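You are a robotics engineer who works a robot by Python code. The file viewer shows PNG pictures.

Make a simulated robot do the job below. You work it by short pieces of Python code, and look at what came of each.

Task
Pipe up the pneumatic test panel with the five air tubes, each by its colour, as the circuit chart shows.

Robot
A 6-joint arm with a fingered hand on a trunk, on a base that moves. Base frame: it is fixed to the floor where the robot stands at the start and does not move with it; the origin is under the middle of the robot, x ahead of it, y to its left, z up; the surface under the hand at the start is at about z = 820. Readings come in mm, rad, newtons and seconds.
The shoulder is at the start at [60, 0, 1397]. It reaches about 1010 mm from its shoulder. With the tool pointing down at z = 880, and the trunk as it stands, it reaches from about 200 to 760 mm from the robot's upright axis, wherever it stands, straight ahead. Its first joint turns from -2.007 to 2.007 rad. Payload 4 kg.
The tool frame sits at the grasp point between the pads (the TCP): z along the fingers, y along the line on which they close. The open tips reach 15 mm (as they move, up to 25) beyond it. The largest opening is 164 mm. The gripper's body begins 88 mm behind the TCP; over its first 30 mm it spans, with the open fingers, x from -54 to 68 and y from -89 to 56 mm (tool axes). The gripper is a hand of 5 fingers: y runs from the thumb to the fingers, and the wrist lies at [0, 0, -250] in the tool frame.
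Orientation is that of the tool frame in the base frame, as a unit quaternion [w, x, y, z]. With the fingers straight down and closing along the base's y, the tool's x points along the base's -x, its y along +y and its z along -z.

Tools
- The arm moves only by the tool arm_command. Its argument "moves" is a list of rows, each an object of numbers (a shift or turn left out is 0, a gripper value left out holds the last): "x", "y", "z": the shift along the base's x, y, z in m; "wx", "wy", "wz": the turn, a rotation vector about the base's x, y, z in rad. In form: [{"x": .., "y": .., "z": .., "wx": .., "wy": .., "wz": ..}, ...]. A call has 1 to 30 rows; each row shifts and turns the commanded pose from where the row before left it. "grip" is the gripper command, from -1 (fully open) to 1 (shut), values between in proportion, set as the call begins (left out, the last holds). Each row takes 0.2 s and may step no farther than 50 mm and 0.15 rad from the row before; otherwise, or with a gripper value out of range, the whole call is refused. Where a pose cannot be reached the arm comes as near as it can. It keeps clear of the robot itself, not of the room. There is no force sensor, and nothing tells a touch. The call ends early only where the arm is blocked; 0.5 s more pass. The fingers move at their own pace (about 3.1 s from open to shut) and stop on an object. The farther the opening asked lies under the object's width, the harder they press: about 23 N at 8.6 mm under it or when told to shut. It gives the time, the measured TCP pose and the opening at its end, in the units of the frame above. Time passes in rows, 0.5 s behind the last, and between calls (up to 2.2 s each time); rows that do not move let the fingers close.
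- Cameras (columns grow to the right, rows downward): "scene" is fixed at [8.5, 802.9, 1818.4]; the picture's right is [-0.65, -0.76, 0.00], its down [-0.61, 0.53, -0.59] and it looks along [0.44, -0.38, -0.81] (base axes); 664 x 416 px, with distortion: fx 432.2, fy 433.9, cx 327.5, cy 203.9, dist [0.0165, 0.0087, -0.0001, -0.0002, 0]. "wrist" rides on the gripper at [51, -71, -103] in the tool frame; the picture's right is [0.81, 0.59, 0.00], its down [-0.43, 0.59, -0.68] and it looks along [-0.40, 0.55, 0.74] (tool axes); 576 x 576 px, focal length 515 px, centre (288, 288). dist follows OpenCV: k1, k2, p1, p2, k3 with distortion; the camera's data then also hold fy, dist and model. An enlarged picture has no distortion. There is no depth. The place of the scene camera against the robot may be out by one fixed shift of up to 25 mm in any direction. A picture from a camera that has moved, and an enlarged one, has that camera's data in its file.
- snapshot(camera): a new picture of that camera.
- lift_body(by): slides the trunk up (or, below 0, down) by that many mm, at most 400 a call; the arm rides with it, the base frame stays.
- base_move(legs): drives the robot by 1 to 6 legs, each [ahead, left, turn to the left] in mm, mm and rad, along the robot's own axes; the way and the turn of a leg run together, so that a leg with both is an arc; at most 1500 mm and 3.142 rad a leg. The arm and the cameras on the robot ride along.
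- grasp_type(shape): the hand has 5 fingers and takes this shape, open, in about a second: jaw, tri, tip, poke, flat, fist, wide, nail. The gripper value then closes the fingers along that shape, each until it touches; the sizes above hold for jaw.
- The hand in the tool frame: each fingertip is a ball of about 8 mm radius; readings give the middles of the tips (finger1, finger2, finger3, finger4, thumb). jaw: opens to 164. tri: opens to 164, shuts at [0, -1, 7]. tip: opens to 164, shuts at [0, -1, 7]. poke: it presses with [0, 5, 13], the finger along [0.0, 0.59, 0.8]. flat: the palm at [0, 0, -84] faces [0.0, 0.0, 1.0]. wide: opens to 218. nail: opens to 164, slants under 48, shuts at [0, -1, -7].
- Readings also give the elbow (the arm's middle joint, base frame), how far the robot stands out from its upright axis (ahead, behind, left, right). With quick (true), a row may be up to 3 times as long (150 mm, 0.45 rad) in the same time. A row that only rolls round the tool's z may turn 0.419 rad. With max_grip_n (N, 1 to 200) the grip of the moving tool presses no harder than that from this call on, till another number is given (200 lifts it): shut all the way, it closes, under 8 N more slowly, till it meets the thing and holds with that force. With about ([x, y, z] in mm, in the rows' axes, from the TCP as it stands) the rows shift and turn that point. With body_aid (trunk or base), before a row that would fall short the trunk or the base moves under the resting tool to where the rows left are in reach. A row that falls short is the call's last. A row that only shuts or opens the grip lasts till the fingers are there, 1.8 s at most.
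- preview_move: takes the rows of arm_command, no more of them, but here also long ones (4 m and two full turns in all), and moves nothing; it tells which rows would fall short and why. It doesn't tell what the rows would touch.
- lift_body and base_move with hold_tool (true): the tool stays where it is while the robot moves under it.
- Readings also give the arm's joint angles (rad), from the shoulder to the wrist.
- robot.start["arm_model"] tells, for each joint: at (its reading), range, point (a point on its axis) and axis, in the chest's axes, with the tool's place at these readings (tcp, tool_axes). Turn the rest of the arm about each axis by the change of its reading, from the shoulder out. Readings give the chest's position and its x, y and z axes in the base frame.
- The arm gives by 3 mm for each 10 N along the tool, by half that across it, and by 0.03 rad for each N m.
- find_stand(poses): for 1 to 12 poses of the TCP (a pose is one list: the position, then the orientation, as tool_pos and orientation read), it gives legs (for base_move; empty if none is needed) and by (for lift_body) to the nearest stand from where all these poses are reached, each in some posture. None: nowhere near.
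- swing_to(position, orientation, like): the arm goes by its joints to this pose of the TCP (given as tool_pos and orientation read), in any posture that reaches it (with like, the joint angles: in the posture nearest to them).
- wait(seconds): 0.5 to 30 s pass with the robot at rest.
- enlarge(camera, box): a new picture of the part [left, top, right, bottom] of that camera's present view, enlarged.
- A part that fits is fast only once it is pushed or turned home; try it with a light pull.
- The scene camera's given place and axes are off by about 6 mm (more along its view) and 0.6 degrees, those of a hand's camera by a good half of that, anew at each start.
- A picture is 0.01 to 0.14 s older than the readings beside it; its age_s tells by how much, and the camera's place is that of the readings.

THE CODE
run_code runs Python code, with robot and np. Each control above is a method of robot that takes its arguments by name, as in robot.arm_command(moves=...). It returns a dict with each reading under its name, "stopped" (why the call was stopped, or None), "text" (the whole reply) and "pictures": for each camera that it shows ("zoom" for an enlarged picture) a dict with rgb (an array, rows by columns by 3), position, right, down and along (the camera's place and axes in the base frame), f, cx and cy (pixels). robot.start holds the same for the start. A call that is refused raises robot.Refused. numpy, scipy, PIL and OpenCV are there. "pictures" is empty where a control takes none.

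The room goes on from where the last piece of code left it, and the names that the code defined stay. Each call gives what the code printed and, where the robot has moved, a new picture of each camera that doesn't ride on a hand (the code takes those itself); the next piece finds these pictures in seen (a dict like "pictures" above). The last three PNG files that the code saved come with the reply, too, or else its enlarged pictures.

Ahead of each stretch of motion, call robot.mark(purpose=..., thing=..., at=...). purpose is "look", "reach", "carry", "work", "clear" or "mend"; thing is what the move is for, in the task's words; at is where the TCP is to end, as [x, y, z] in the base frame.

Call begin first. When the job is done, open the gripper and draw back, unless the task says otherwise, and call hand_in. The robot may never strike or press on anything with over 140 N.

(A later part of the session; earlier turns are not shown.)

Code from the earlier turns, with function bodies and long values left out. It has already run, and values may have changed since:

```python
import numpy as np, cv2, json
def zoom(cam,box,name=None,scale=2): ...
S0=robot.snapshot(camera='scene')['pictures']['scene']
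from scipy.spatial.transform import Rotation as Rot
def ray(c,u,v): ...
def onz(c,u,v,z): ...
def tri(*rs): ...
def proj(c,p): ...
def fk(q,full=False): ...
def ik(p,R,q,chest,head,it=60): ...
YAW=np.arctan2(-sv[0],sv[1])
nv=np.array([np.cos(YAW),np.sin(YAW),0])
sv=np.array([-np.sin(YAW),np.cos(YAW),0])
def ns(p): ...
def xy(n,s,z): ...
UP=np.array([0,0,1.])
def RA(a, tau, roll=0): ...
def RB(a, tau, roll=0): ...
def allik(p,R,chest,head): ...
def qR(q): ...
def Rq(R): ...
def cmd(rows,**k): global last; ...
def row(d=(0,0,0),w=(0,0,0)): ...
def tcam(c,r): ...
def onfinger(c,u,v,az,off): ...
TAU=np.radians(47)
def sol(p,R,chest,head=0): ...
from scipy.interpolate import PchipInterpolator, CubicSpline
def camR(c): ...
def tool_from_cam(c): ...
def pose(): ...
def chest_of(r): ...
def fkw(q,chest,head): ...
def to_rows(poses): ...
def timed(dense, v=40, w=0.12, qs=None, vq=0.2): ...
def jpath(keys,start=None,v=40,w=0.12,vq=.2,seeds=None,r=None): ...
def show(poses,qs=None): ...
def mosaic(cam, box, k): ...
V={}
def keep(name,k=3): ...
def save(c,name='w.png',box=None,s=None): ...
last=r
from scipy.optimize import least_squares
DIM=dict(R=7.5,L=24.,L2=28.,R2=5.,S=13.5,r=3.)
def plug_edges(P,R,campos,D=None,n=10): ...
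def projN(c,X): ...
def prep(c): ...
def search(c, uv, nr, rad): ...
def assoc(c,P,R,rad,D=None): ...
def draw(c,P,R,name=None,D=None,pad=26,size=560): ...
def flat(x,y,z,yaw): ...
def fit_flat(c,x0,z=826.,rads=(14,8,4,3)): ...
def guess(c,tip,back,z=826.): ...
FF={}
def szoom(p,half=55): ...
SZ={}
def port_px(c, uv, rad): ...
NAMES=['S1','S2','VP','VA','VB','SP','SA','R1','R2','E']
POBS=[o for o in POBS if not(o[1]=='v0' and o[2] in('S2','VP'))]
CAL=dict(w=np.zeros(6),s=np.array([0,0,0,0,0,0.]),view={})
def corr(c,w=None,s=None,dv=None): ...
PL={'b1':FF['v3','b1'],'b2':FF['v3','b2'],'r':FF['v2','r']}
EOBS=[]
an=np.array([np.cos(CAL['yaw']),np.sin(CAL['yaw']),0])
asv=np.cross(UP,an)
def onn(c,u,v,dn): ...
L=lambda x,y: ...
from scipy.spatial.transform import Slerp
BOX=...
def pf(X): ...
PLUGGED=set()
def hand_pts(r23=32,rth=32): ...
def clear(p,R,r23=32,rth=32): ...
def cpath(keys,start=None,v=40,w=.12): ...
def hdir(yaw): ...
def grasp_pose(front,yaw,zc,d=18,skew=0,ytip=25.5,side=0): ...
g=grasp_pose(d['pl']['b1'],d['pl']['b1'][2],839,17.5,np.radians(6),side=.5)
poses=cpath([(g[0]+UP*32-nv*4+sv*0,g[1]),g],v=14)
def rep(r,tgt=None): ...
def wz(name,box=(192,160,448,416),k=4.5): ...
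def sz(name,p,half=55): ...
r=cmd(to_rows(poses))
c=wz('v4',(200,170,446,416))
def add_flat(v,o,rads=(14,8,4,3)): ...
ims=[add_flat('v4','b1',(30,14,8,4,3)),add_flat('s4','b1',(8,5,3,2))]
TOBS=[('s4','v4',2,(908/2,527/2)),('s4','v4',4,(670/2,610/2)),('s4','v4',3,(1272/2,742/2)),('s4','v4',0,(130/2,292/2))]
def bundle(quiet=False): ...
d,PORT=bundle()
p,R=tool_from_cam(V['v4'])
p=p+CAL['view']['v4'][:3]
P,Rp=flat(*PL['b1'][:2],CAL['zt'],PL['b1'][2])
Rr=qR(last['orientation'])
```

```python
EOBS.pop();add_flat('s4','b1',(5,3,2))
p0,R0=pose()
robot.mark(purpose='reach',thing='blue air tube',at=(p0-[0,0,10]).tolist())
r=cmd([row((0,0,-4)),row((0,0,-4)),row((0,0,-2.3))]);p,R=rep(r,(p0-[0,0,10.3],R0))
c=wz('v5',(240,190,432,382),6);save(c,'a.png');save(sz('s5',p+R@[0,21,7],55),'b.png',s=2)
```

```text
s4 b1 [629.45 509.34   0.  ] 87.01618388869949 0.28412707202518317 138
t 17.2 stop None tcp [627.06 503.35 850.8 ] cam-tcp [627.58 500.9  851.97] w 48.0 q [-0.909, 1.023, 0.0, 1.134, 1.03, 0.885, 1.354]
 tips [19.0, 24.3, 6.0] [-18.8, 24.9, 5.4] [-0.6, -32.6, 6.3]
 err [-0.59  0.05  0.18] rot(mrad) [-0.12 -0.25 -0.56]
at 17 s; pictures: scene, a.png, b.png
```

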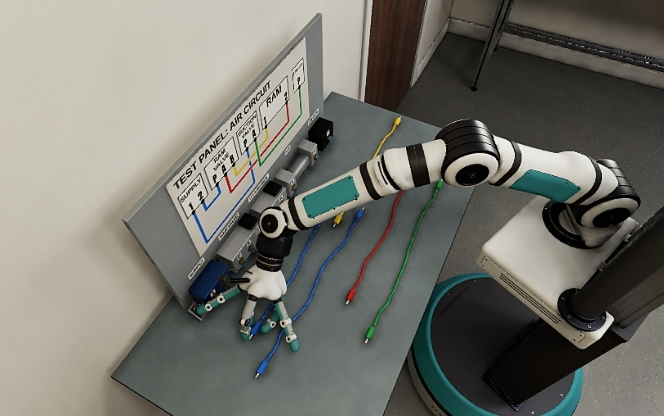

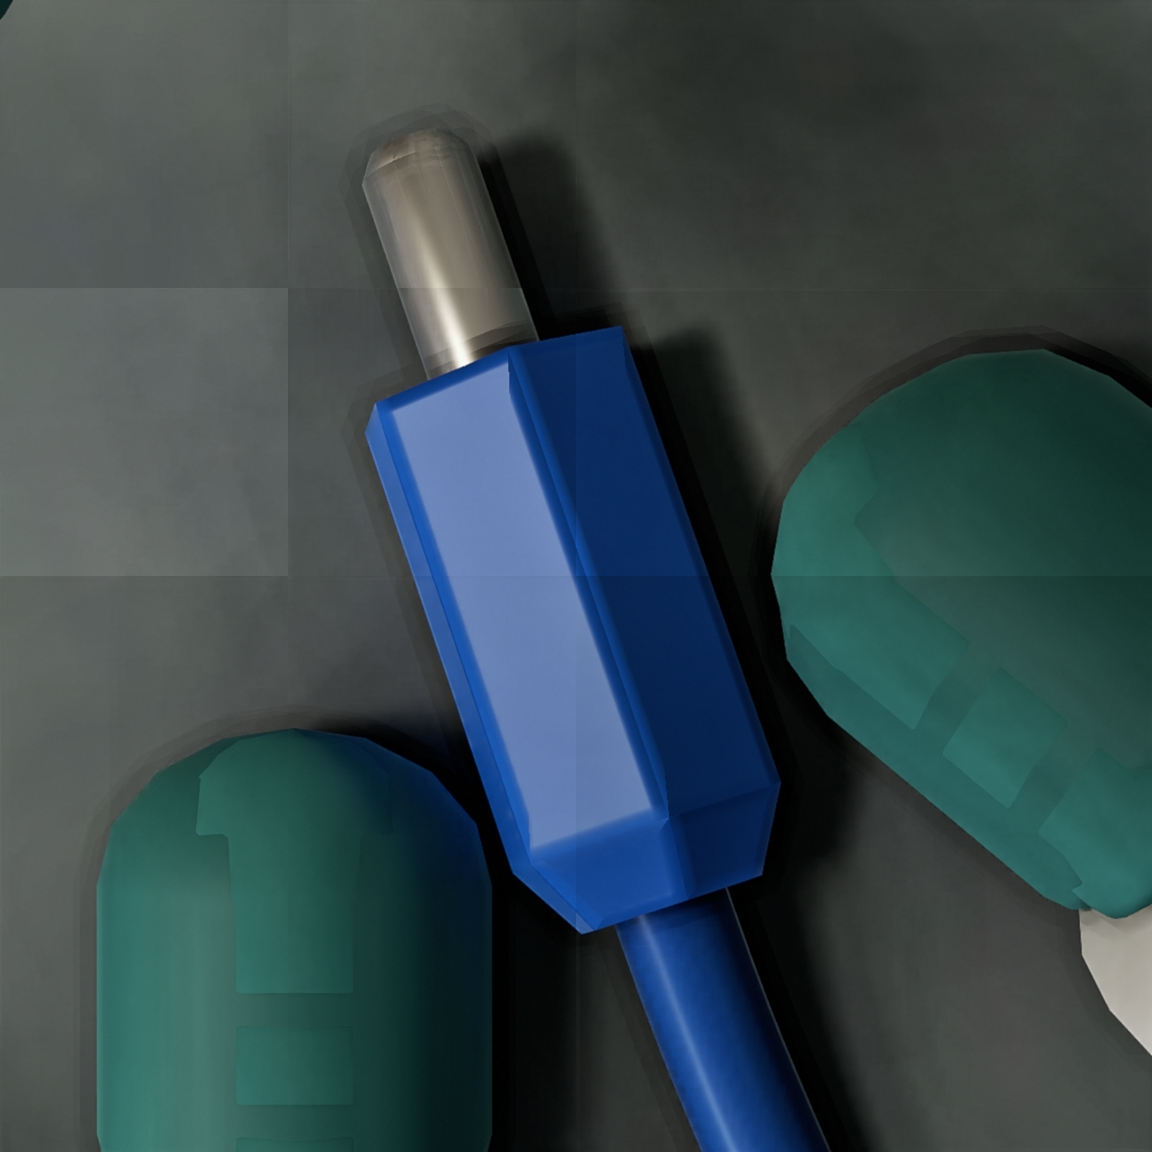

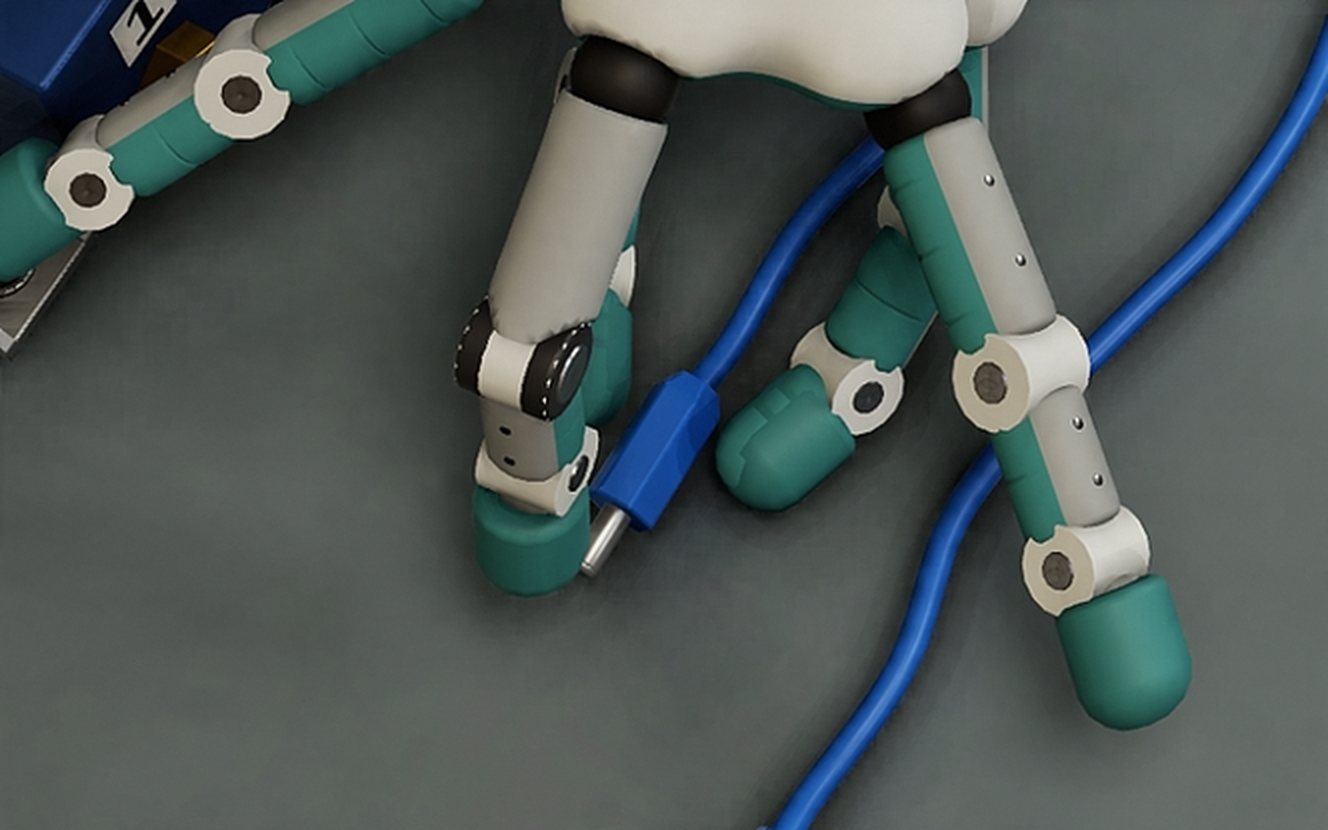

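```python
p0,R0=pose()
r=cmd([row((0,0,-0.6)),row(),row()],grip=0.70);p,R=rep(r,(p0-[0,0,.6],R0))
c=wz('v6',(240,190,432,382),6);save(c,'a.png');save(sz('s6',p+R@[0,21,7],55),'b.png',s=2)
```

```text
t 19.1 stop None tcp [626.43 505.   848.9 ] cam-tcp [628.41 502.97 851.02] w 23.9 q [-0.911, 1.028, 0.0, 1.131, 1.031, 0.885, 1.354]
 tips [11.1, 17.8, 7.1] [-13.6, 18.4, 8.0] [0.7, -19.5, 5.6]
 err [ 0.82  2.08 -0.35] rot(mrad) [0.84 0.64 0.58]
at 19 s; pictures: scene, a.png, b.png
```

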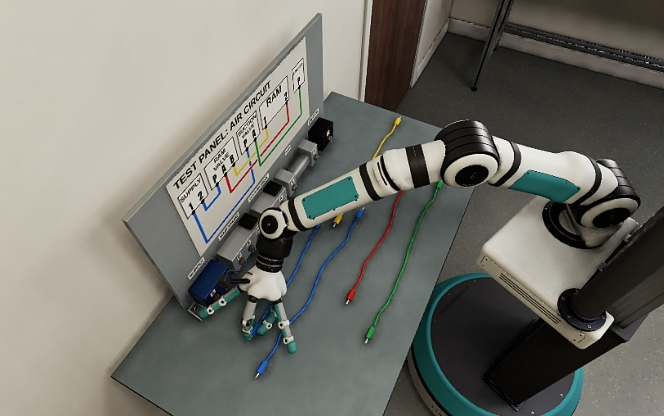

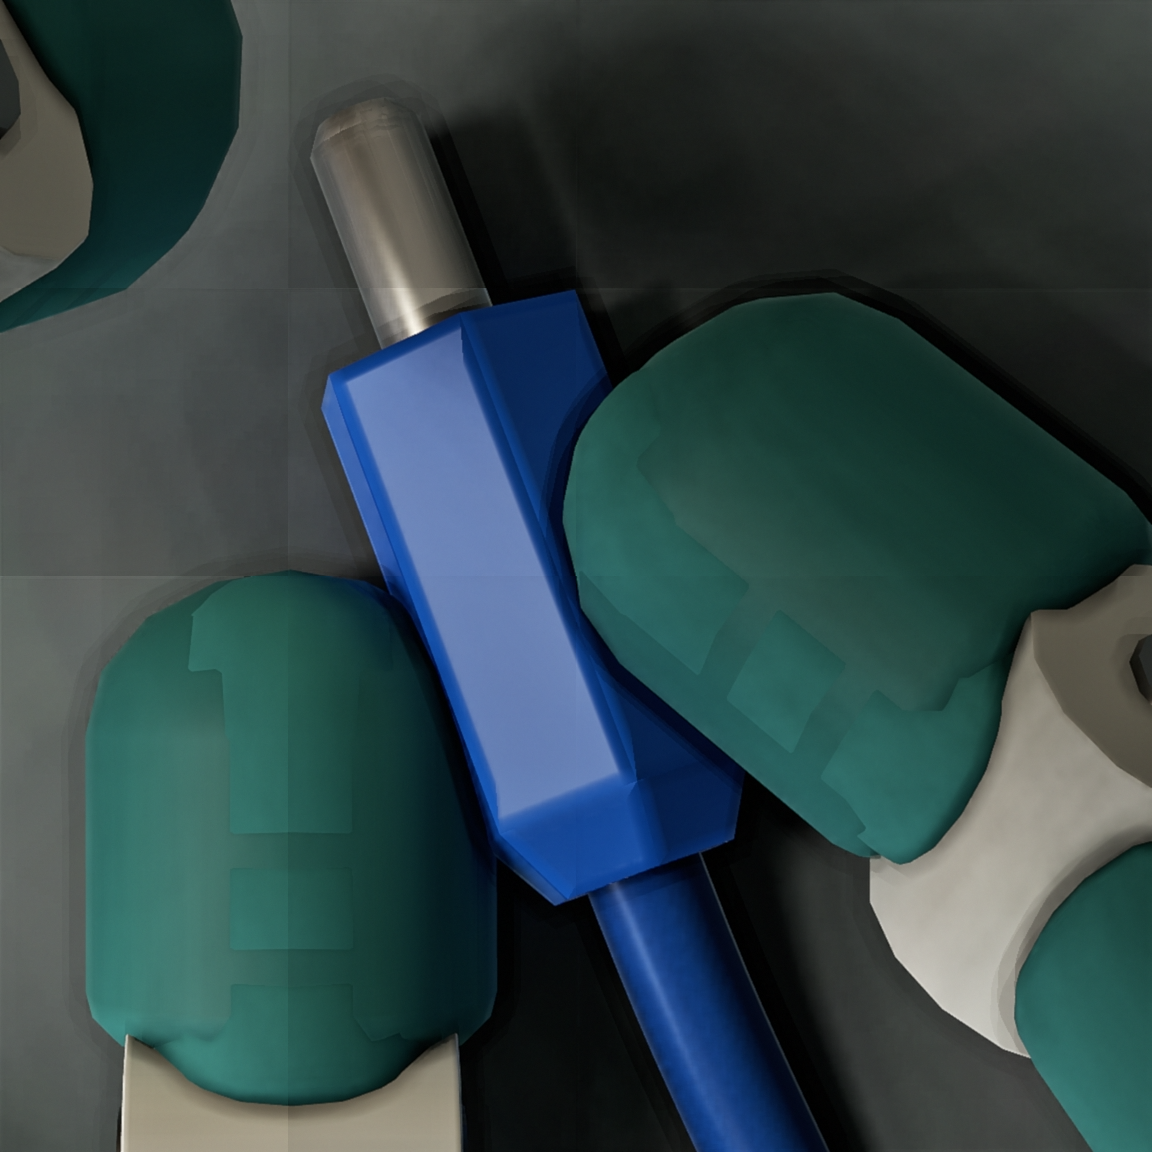

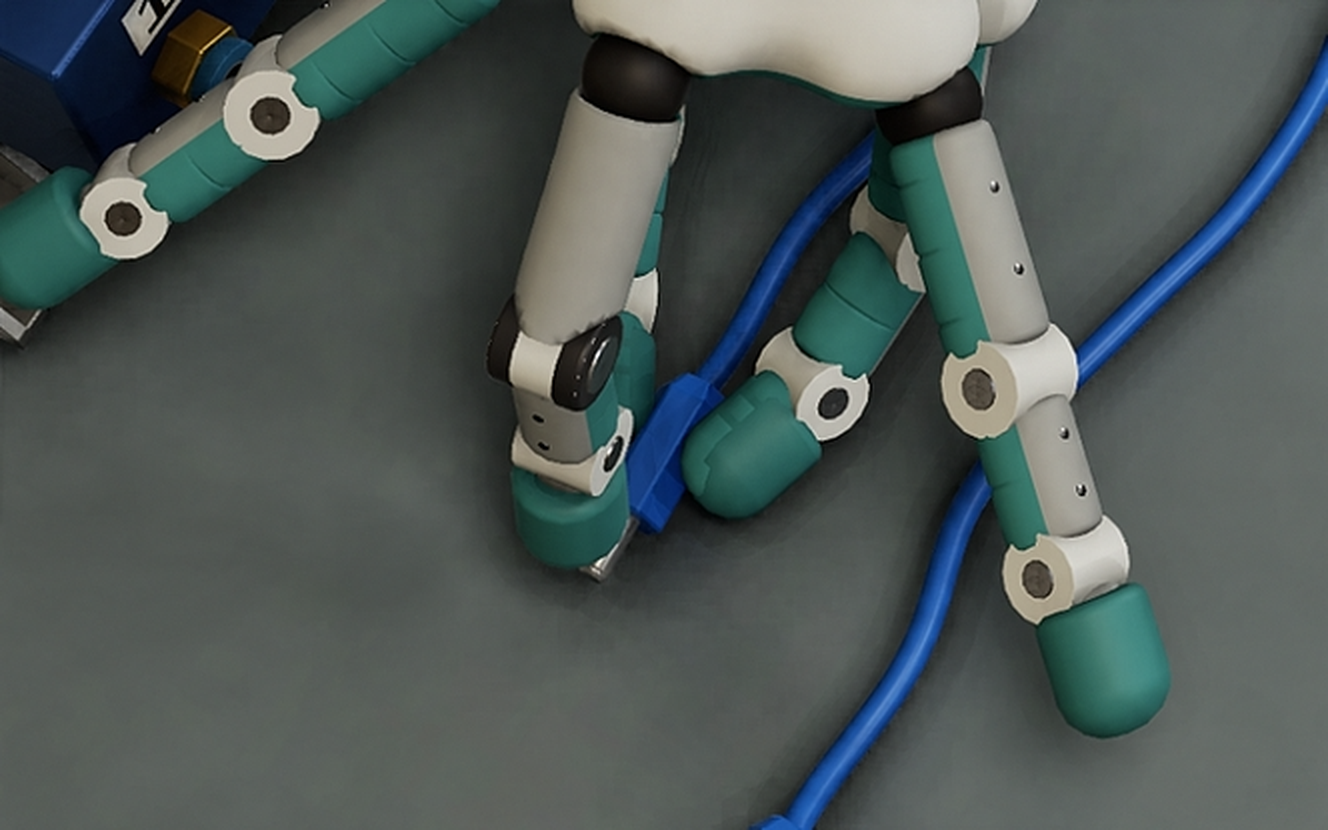

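```python
def fit6(cs,P,R,rads=(20,12,7,4,3),prior=None):
    for rad in rads:
        A=[assoc(c,P,R,max(2,rad*c['f']/((P-c['position'])@c['along'])/20)) for c in cs]
        def mk(x): return P+R@x[:3]-(R@Rot.from_rotvec(x[3:]).as_matrix()-R)@[-8,0,0],R@Rot.from_rotvec(x[3:]).as_matrix()
        def f(x):
            P2,R2=mk(x);return np.concatenate([((projN(c,X@R2.T+P2)-m)*nr).sum(1)*w_ for c,(X,m,nr,w_) in zip(cs,A)]+[x[:3]/3*rad/5,x[3:]/.1*rad/5])
        o=least_squares(f,np.zeros(6),loss='soft_l1',x_scale=[1,1,1,.05,.05,.05]);P,R=mk(o.x)
    sd=np.sqrt(np.diag(np.linalg.pinv(o.jac.T@o.jac)))
    return P,R,np.median(np.abs(o.fun)),sum(len(a[0]) for a in A),sd
def toolcam(c):
    d=dict(c);p,R=tool_from_cam(c);cc=corr(c)
    d['position']=R.T@(cc['position']-p)
    for k in('right','down','along'): d[k]=R.T@cc[k]
    return d
HF=RA([1,0,0],TAU)   # tool axes in the 'hand-level' frame: x forward, y left, z up
def describe(P,R,tips):
    e=Rot.from_matrix(HF@R).as_euler('ZYX',degrees=True)
    print('front(level frame)',HF@P,'tip',HF@(P+R[:,0]*DIM['S']),'yaw,pitch(down+),roll',e)
    for i in(1,2,4): print('   finger',i,'in plug frame',R.T@(np.array(tips[i])-P))
print(last['fingertips'])
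INH={}
for v in('v5','v6'):
    c=toolcam(V[v]);prep(c);p,R=tool_from_cam(V[v]);P,Rp=flat(*PL['b1'][:2],CAL['zt'],PL['b1'][2])
    P,Rp=(R.T@(P-p),R.T@Rp) if v=='v5' else (INH['v5'][0]+HF.T@[1.8,1.5,1],INH['v5'][1])
    P,Rp,e,n,sd=fit6([c],P,Rp,(40,30,20,12,7,4,3,3));INH[v]=(P,Rp);print(v,e,n,sd);describe(P,Rp,V[v]['tips']);print('   world',ns(p+R@P),Rot.from_matrix(R@Rp).as_euler('ZYX',degrees=True))
save(np.hstack([draw(toolcam(V[v]),*INH[v],size=760) for v in('v5','v6')]),'a.png',s=1)
```

```text
[[107.6, -34.7, -7.8], [11.1, 17.8, 7.1], [-13.6, 18.4, 8.0], [-107.8, -35.0, -7.2], [0.7, -19.5, 5.6]]
v5 0.0987304338064595 133 [0.02 0.04 0.11 0.   0.   0.  ]
front(level frame) [  6.46  -1.19 -25.05] tip [ 19.88  -2.62 -25.03] yaw,pitch(down+),roll [-6.05 -0.07 -0.28]
   finger 1 in plug frame [-16.66 -19.69   3.11]
   finger 2 in plug frame [-21.49  17.81   3.26]
   finger 4 in plug frame [20.13  3.72 44.59]
   world [628.03 507.3  826.88] [111.34   0.25   0.  ]
v6 0.4759851951574766 109 [0.04 0.16 0.3  0.   0.01 0.  ]
front(level frame) [  8.56  -0.41 -23.27] tip [ 22.04  -1.24 -23.16] yaw,pitch(down+),roll [-3.53 -0.49 -7.09]
   finger 1 in plug frame [-14.78 -12.22   4.06]
   finger 2 in plug frame [-16.06  12.39   6.07]
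   finger 4 in plug frame [ 9.12 -3.9  33.41]
   world [627.86 511.43 827.71] [113.9   -0.24  -6.77]
at 19 s; pictures: a.png
```

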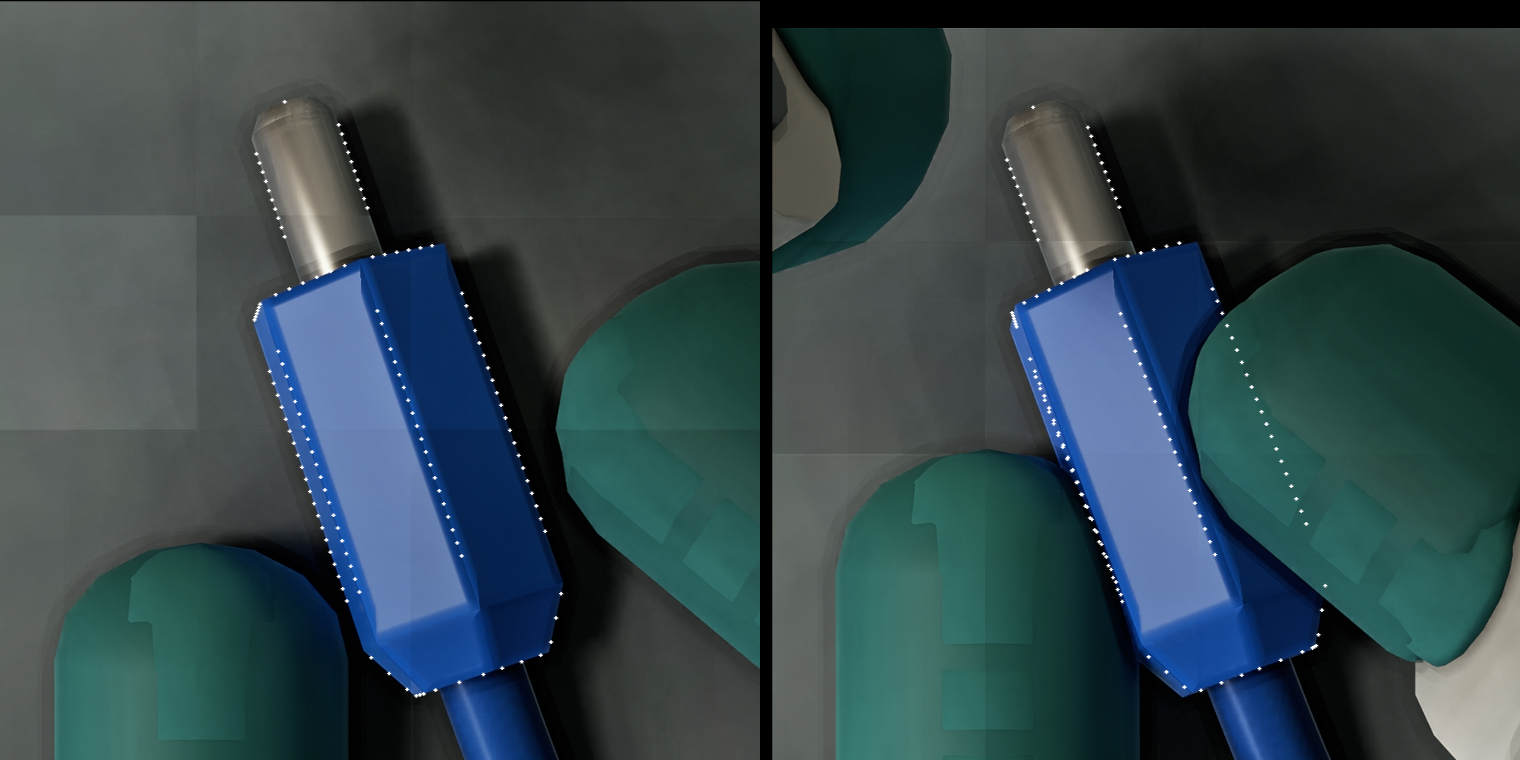

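```python
p0,R0=pose()
robot.mark(purpose='carry',thing='blue air tube',at=(p0+[0,0,55]).tolist())
r=cmd([row((0,0,z)) for z in (4,8,12,14,11,6)]);p,R=rep(r,(p0+[0,0,55],R0))
c=wz('v7',(240,190,432,382),6)
P,Rp,e,n,sd=fit6([toolcam(c)],INH['v6'][0],INH['v5'][1],(40,30,20,12,7,4,3,3));INH['v7']=(P,Rp);print(e,n,sd);describe(P,Rp,c['tips'])
save(draw(toolcam(c),P,Rp,size=1000),'a.png');save(sz('s7',p+R@[0,21,7],55),'b.png',s=2)
```

```text
t 20.8 stop None tcp [627.24 504.89 904.8 ] cam-tcp [627.72 503.39 904.47] w 24.9 q [-0.911, 0.944, 0.0, 1.14, 0.979, 0.927, 1.436]
 tips [11.8, 15.8, 5.9] [-12.4, 15.5, 5.6] [0.7, -19.5, 5.6]
 err [-0.68  0.42 -1.55] rot(mrad) [-1.02 -0.57 -0.44]
5.396019971729125e-07 1 [4.46 3.47 4.77 0.17 0.16 0.15]
front(level frame) [  9.17   0.41 -23.18] tip [ 22.6   -1.03 -23.13] yaw,pitch(down+),roll [-6.1  -0.2  -0.35]
   finger 1 in plug frame [-14.22 -13.85   7.57]
   finger 2 in plug frame [-16.81  10.21   8.15]
   finger 4 in plug frame [ 8.41 -0.43 33.59]
at 21 s; pictures: scene, a.png, b.png
```

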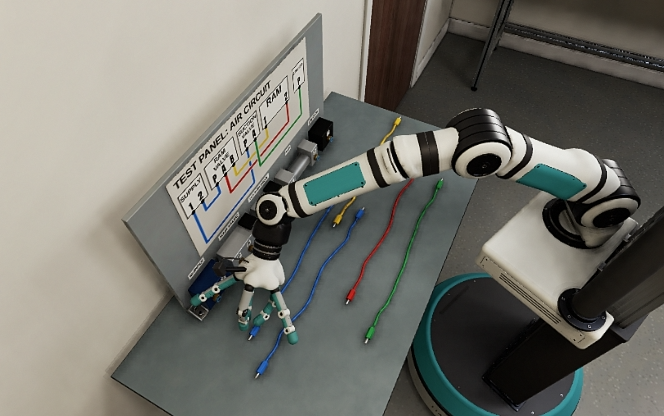

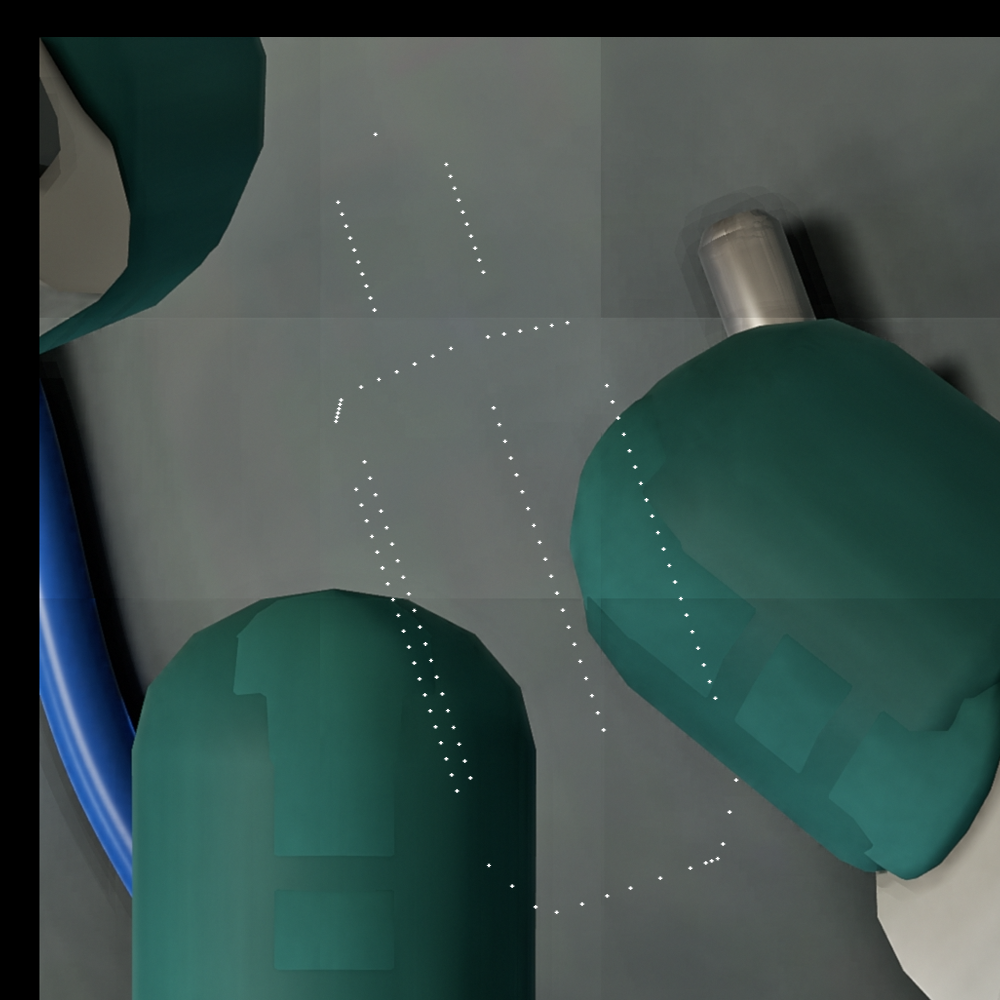

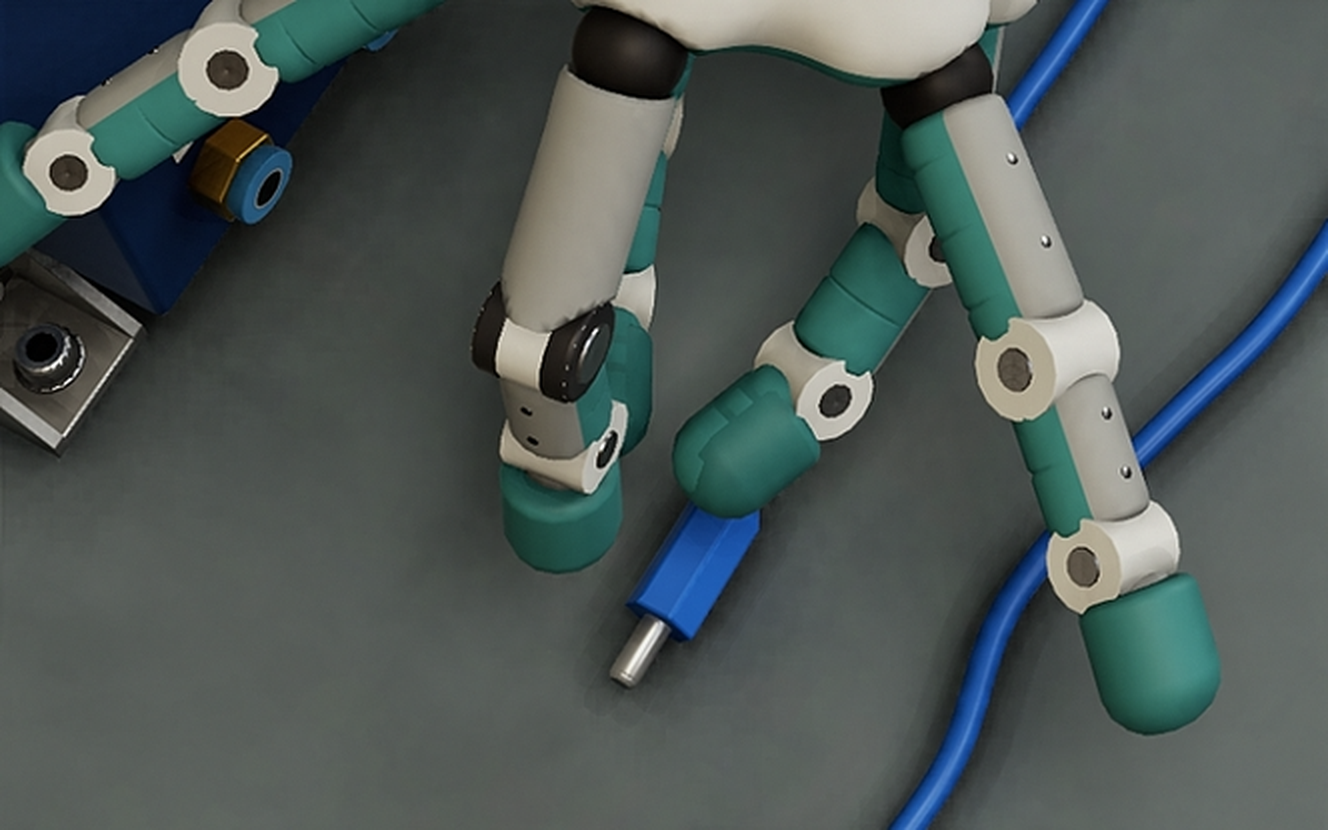

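```python
def score(c,P,R,tol=None):
    X,T,w_=plug_edges(P,R,c['position']);uv=projN(c,X@R.T+P);t=projN(c,(X+T*.1)@R.T+P)-uv;t/=np.linalg.norm(t,axis=1)[:,None];nr=np.c_[-t[:,1],t[:,0]]
    d_,g,teal=search(c,uv,nr,2.5);tol=tol or max(.6,c['f']/((P-c['position'])@c['along'])/16)
    return float((w_*np.clip(g/5,0,1)*np.exp(-(d_/tol)**2)*~teal).sum())
rng=np.random.default_rng(0)
def best_flat(c,x0,n=14,sp=(1.5,1.5,.06)):
    prep(c);best=None;s=c['f']/((np.r_[x0[:2],827]-c['position'])@c['along'])
    for i in range(n):
        try: x,e,m=fit_flat(c,np.array(x0)+(rng.normal(size=3)*sp if i else 0),CAL['zt'],(max(4,2*s),max(3,s),max(2,.4*s),2))
        except Exception: continue
        sc=score(c,*flat(x[0],x[1],CAL['zt'],x[2]))
        if best is None or sc>best[0]: best=(sc,x,e,m)
    return best
def best6(cs,P,R,n=14,sp=(1,1,1,.08,.05,.05),rads=(30,16,8,4,3)):
    best=None
    for c in cs: prep(c)
    for i in range(n):
        x=rng.normal(size=6)*sp if i else np.zeros(6)
        try: o=fit6(cs,P+R@x[:3],R@Rot.from_rotvec(x[3:]).as_matrix(),rads)
        except Exception: continue
        sc=sum(score(c,o[0],o[1]) for c in cs)
        if best is None or sc>best[0]: best=(sc,)+o
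    return best
for v in('s4','s7'):
    c=corr(SZ[v]);b_=best_flat(c,PL['b1']+([0,0,0] if v=='s4' else [-1,2,.03]));print(v,b_[0],ns(np.r_[b_[1][:2],0]),np.degrees(b_[1][2]-YAW),b_[2:]);FF[v,'b1']=b_[1]
x=FF['s4','b1'];EOBS.pop();EOBS.append(('s4','b1')+assoc(corr(SZ['s4']),*flat(x[0],x[1],CAL['zt'],x[2]),2))
o=best6([toolcam(V['v6'])],INH['v6'][0],INH['v5'][1]);print(o[0],o[3:]);describe(o[1],o[2],V['v6']['tips']);INH['v6']=o[1:3]
x=FF['s7','b1'];save(np.hstack([draw(toolcam(V['v6']),*INH['v6'],size=700),draw(corr(SZ['s7']),*flat(x[0],x[1],CAL['zt'],x[2]),size=700)]),'a.png',s=1)
```

```text
s4 59.66949451283072 [629.14 509.37   0.  ] 88.3024756259349 (np.float64(0.19748487205780668), 138)
s7 55.3899421160237 [629.05 512.31   0.  ] 89.42161435240196 (np.float64(0.25233310824392524), 139)
55.6270184213057 (np.float64(0.13208683868311413), 109, array([0.02, 0.07, 0.16, 0.  , 0.01, 0.  ]))
front(level frame) [  8.5   -0.46 -22.8 ] tip [ 21.96  -1.48 -22.64] yaw,pitch(down+),roll [-4.33 -0.66 -0.42]
   finger 1 in plug frame [-14.54 -11.82   5.02]
   finger 2 in plug frame [-16.17  12.84   4.17]
   finger 4 in plug frame [ 9.27  0.18 33.14]
at 21 s; pictures: a.png
```

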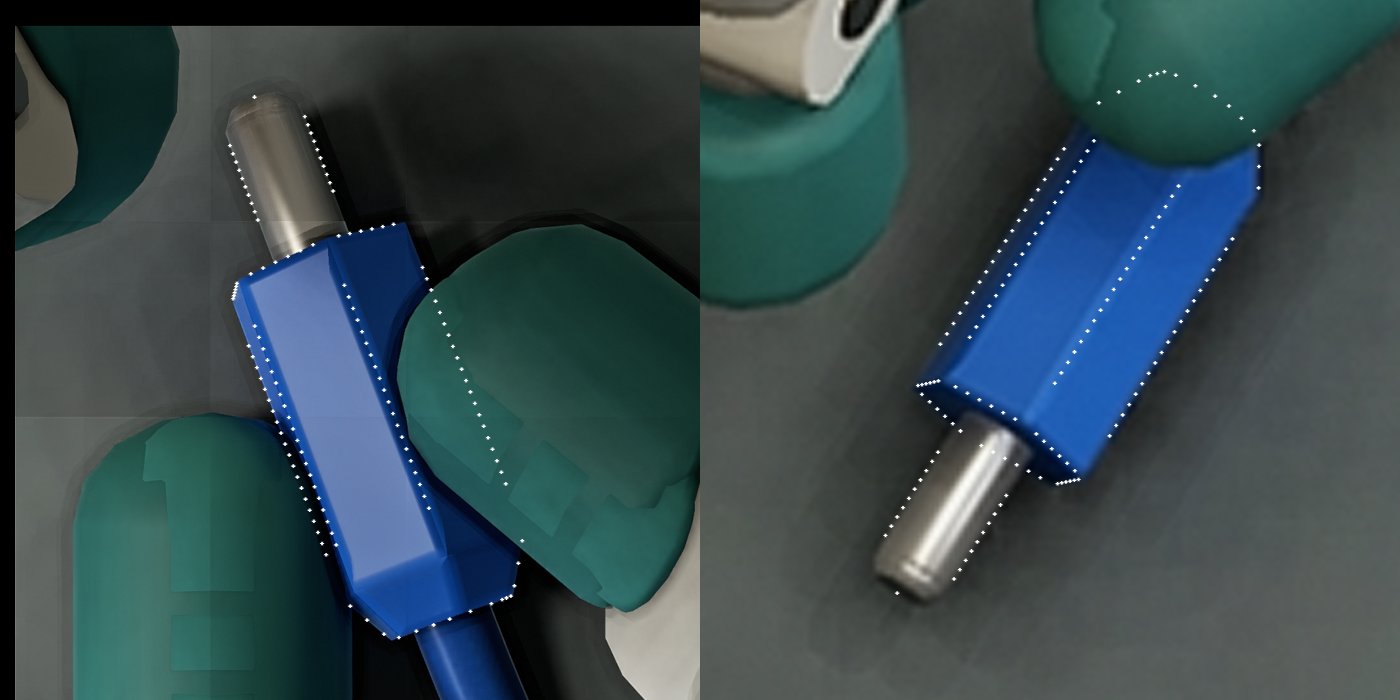

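```python
p0,R0=pose()
robot.mark(purpose='mend',thing='blue air tube',at=(p0-[0,0,55]).tolist())
r=cmd([row(sv*(1.2*z/55.4)+[0,0,-z]) for z in (5,11,14,12,8,5.4)],grip=0.45);p,R=rep(r)
c=wz('v8',(240,190,432,382),6);o=best6([toolcam(c)],INH['v5'][0]+HF.T@[1.8,0,1],INH['v5'][1],n=8);print(o[0],o[3:]);describe(o[1],o[2],c['tips']);INH['v8']=o[1:3]
r=cmd([row((0,0,-2.5)),row((0,0,-1.2)),row()],grip=0.78);p,R=rep(r)
c=wz('v9',(240,190,432,382),6);o=best6([toolcam(c)],INH['v8'][0]+HF.T@[1,0,3.7],INH['v8'][1]);print(o[0],o[3:]);describe(o[1],o[2],c['tips']);INH['v9']=o[1:3]
save(np.hstack([draw(toolcam(V[v]),*INH[v],size=760) for v in('v8','v9')]),'a.png',s=1);save(sz('s9',p+R@[0,21,7],55),'b.png',s=2)
```

```text
t 22.3 stop None tcp [627.06 505.5  850.2 ] cam-tcp [628.21 503.98 852.15] w 45.9 q [-0.913, 1.026, 0.0, 1.133, 1.031, 0.883, 1.354]
 tips [18.7, 24.0, 6.0] [-17.8, 24.1, 5.8] [-0.1, -30.8, 6.4]
83.40628850843251 (np.float64(0.11481656588746803), 132, array([0.02, 0.05, 0.14, 0.  , 0.  , 0.  ]))
front(level frame) [  7.4   -2.25 -23.63] tip [ 20.83  -3.61 -23.57] yaw,pitch(down+),roll [-5.79 -0.28 -0.31]
   finger 1 in plug frame [-17.61 -18.34   1.97]
   finger 2 in plug frame [-21.5   17.96   2.25]
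   finger 4 in plug frame [18.16  3.95 41.73]
t 23.3 stop None tcp [626.72 505.21 845.6 ] cam-tcp [628.38 504.63 846.6 ] w 24.9 q [-0.913, 1.037, 0.0, 1.127, 1.033, 0.881, 1.353]
 tips [11.2, 6.2, 2.3] [-11.3, 6.1, 1.5] [-0.3, -2.7, -4.0]
12.961173832274078 (np.float64(0.2010113696312935), 37, array([0.24, 0.37, 0.85, 0.01, 0.01, 0.  ]))
front(level frame) [  8.04  -2.76 -11.27] tip [19.8  -6.72 -5.96] yaw,pitch(down+),roll [-18.64 -23.18   2.  ]
   finger 1 in plug frame [ -4.71 -11.11   8.03]
   finger 2 in plug frame [-11.52  10.16  10.88]
   finger 4 in plug frame [-2.56  0.63 18.46]
at 23 s; pictures: scene, a.png, b.png
```

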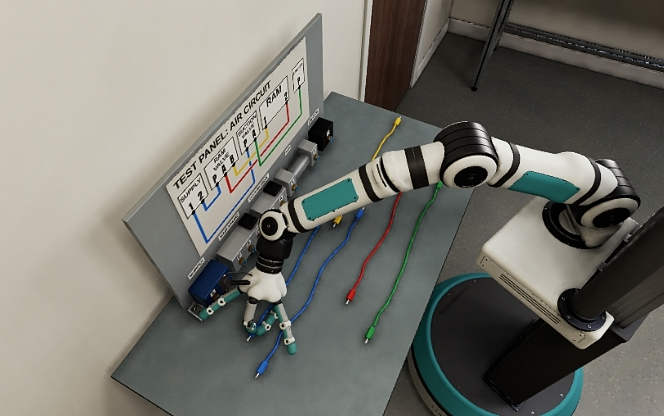

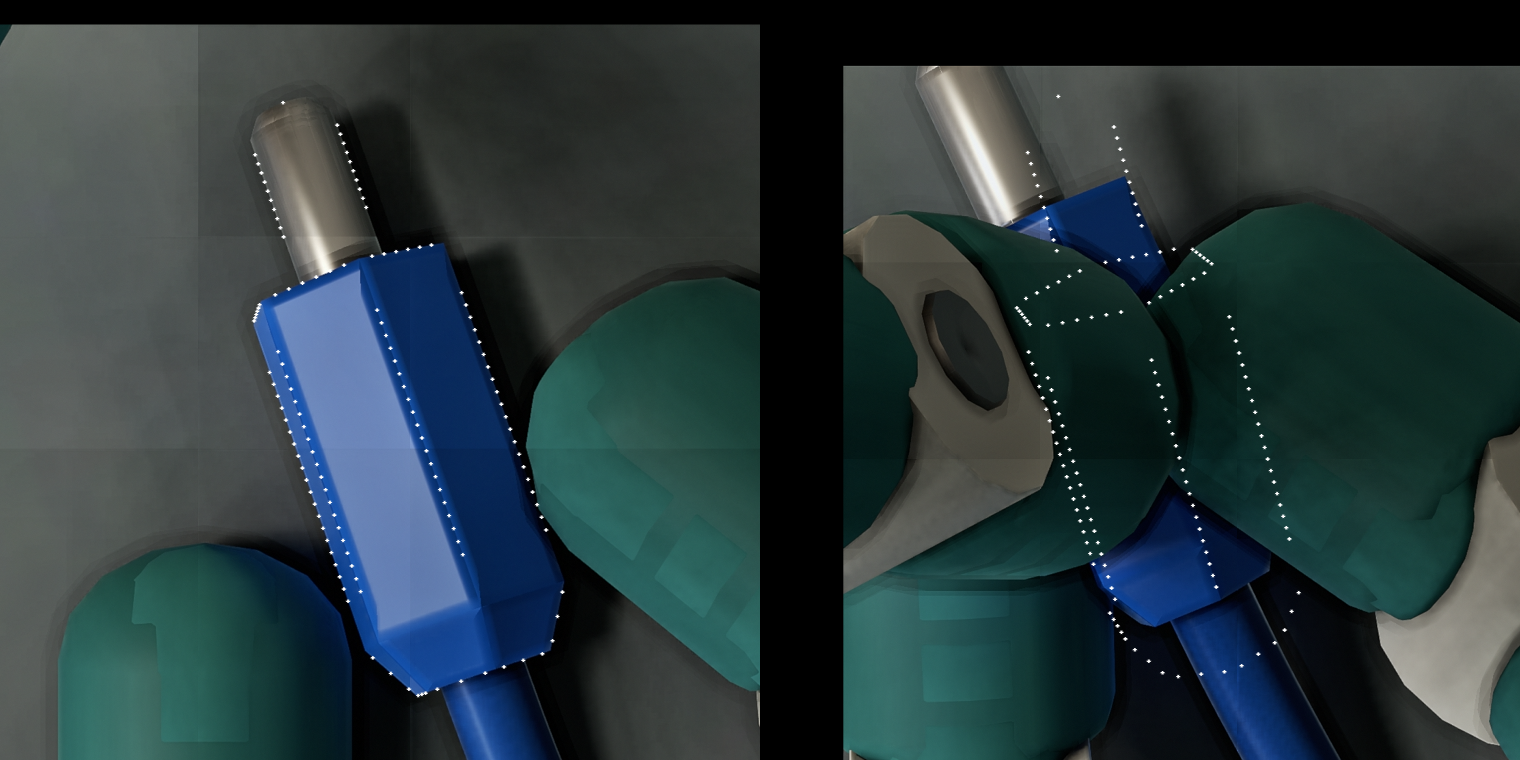

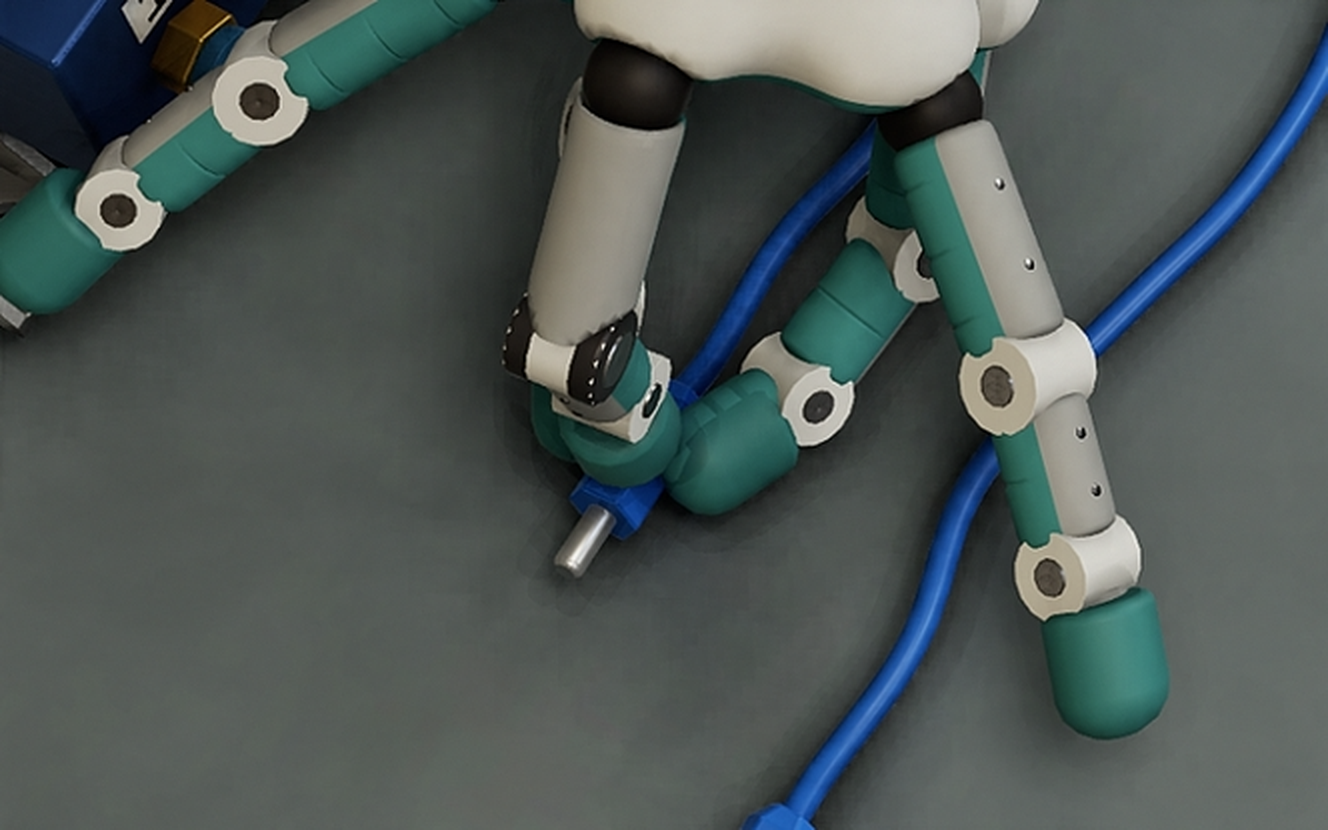

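```python
c=wz('v9',(224,150,416,380),6);print(last['fingertips']);save(c,'a.png',s=.8)
save(SZ['s9'],'b.png',box=(240,170,400,310),s=6)
```

```text
[[106.2, -34.8, -6.1], [11.2, 6.2, 2.3], [-11.3, 6.1, 1.5], [-107.7, -35.7, -6.4], [-0.3, -2.7, -4.0]]
at 23 s; pictures: a.png, b.png
```

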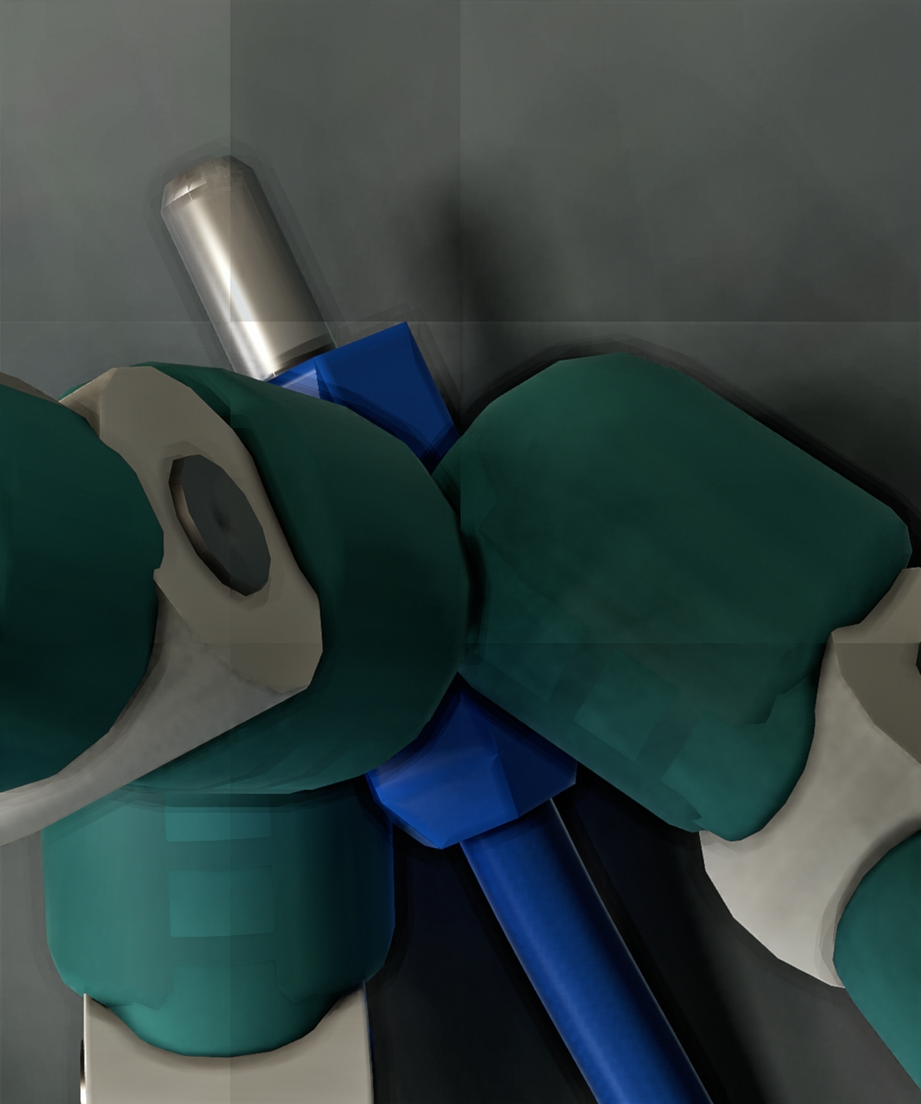

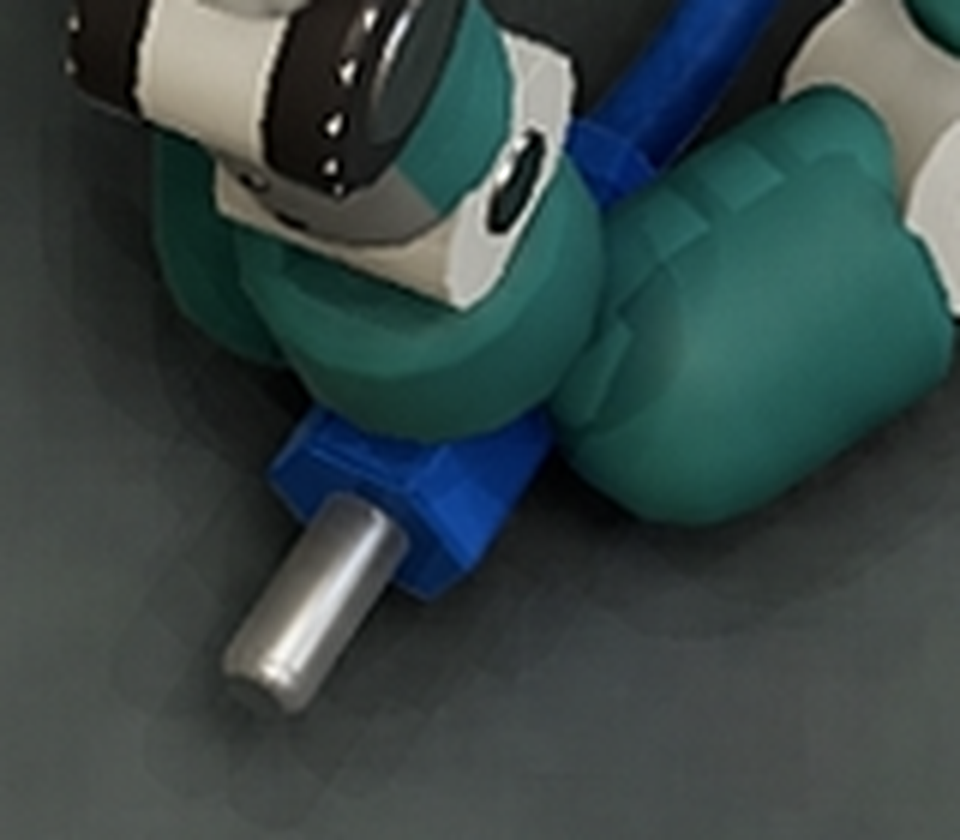

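```python
def frame_from(a,up):
    a=a/np.linalg.norm(a);y=np.cross(up,a);y/=np.linalg.norm(y);return np.c_[a,y,np.cross(a,y)]
cw=corr(V['v9']);cs=corr(SZ['s9']);p,R=tool_from_cam(V['v9'])
tip,e1=tri(ray(cw,199/.8,176/.8),ray(cs,240+263/6,170+690/6));bk,e2=tri(ray(cw,507/.8,815/.8),ray(cs,240+615/6,170+160/6));print(ns(tip),ns(bk),e1,e2,np.linalg.norm(tip-bk))
Rp=frame_from(tip-bk,UP);P=tip-Rp[:,0]*13.5
o=best6([toolcam(V['v9'])],R.T@(P-p),R.T@Rp,n=24,sp=(1,1,1.5,.08,.08,.08));print(o[0],o[3:]);describe(o[1],o[2],V['v9']['tips']);INH['v9']=o[1:3];print(ns(p+R@o[1]),Rot.from_matrix(R@o[2]).as_euler('ZYX',degrees=True))
o2=best6([cs],P,Rp,n=24,sp=(1,1,1,.08,.08,.08));print(o2[0],ns(o2[1]),Rot.from_matrix(o2[2]).as_euler('ZYX',degrees=True),o2[3:])
save(np.hstack([draw(toolcam(V['v9']),*INH['v9'],size=760),draw(cs,o2[1],o2[2],size=760)]),'a.png',s=1)
```

```text
[626.89 530.77 841.34] [628.28 490.39 832.47] [0.17273337078586565, 0.17273337078594853] [0.345165819713542, 0.3451658197132784] 41.3705257209776
31.300188283446843 (np.float64(0.20117505912566827), 51, array([0.03, 0.07, 0.22, 0.01, 0.01, 0.  ]))
front(level frame) [13.7  -0.47 -7.58] tip [26.93 -1.25 -5.03] yaw,pitch(down+),roll [ -3.34 -10.89   2.51]
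   finger 1 in plug frame [-15.03 -11.45   4.9 ]
   finger 2 in plug frame [-16.71  11.     4.87]
   finger 4 in plug frame [-12.22   0.56  14.85]
[627.5  518.27 838.95] [114.05 -10.6    2.73]
39.873281745307395 [629.26 517.24 833.17] [112.29  -8.52   2.4 ] (np.float64(0.1962245004020677), 87, array([1.61, 1.59, 4.05, 0.03, 0.02, 0.01]))
at 23 s; pictures: a.png
```

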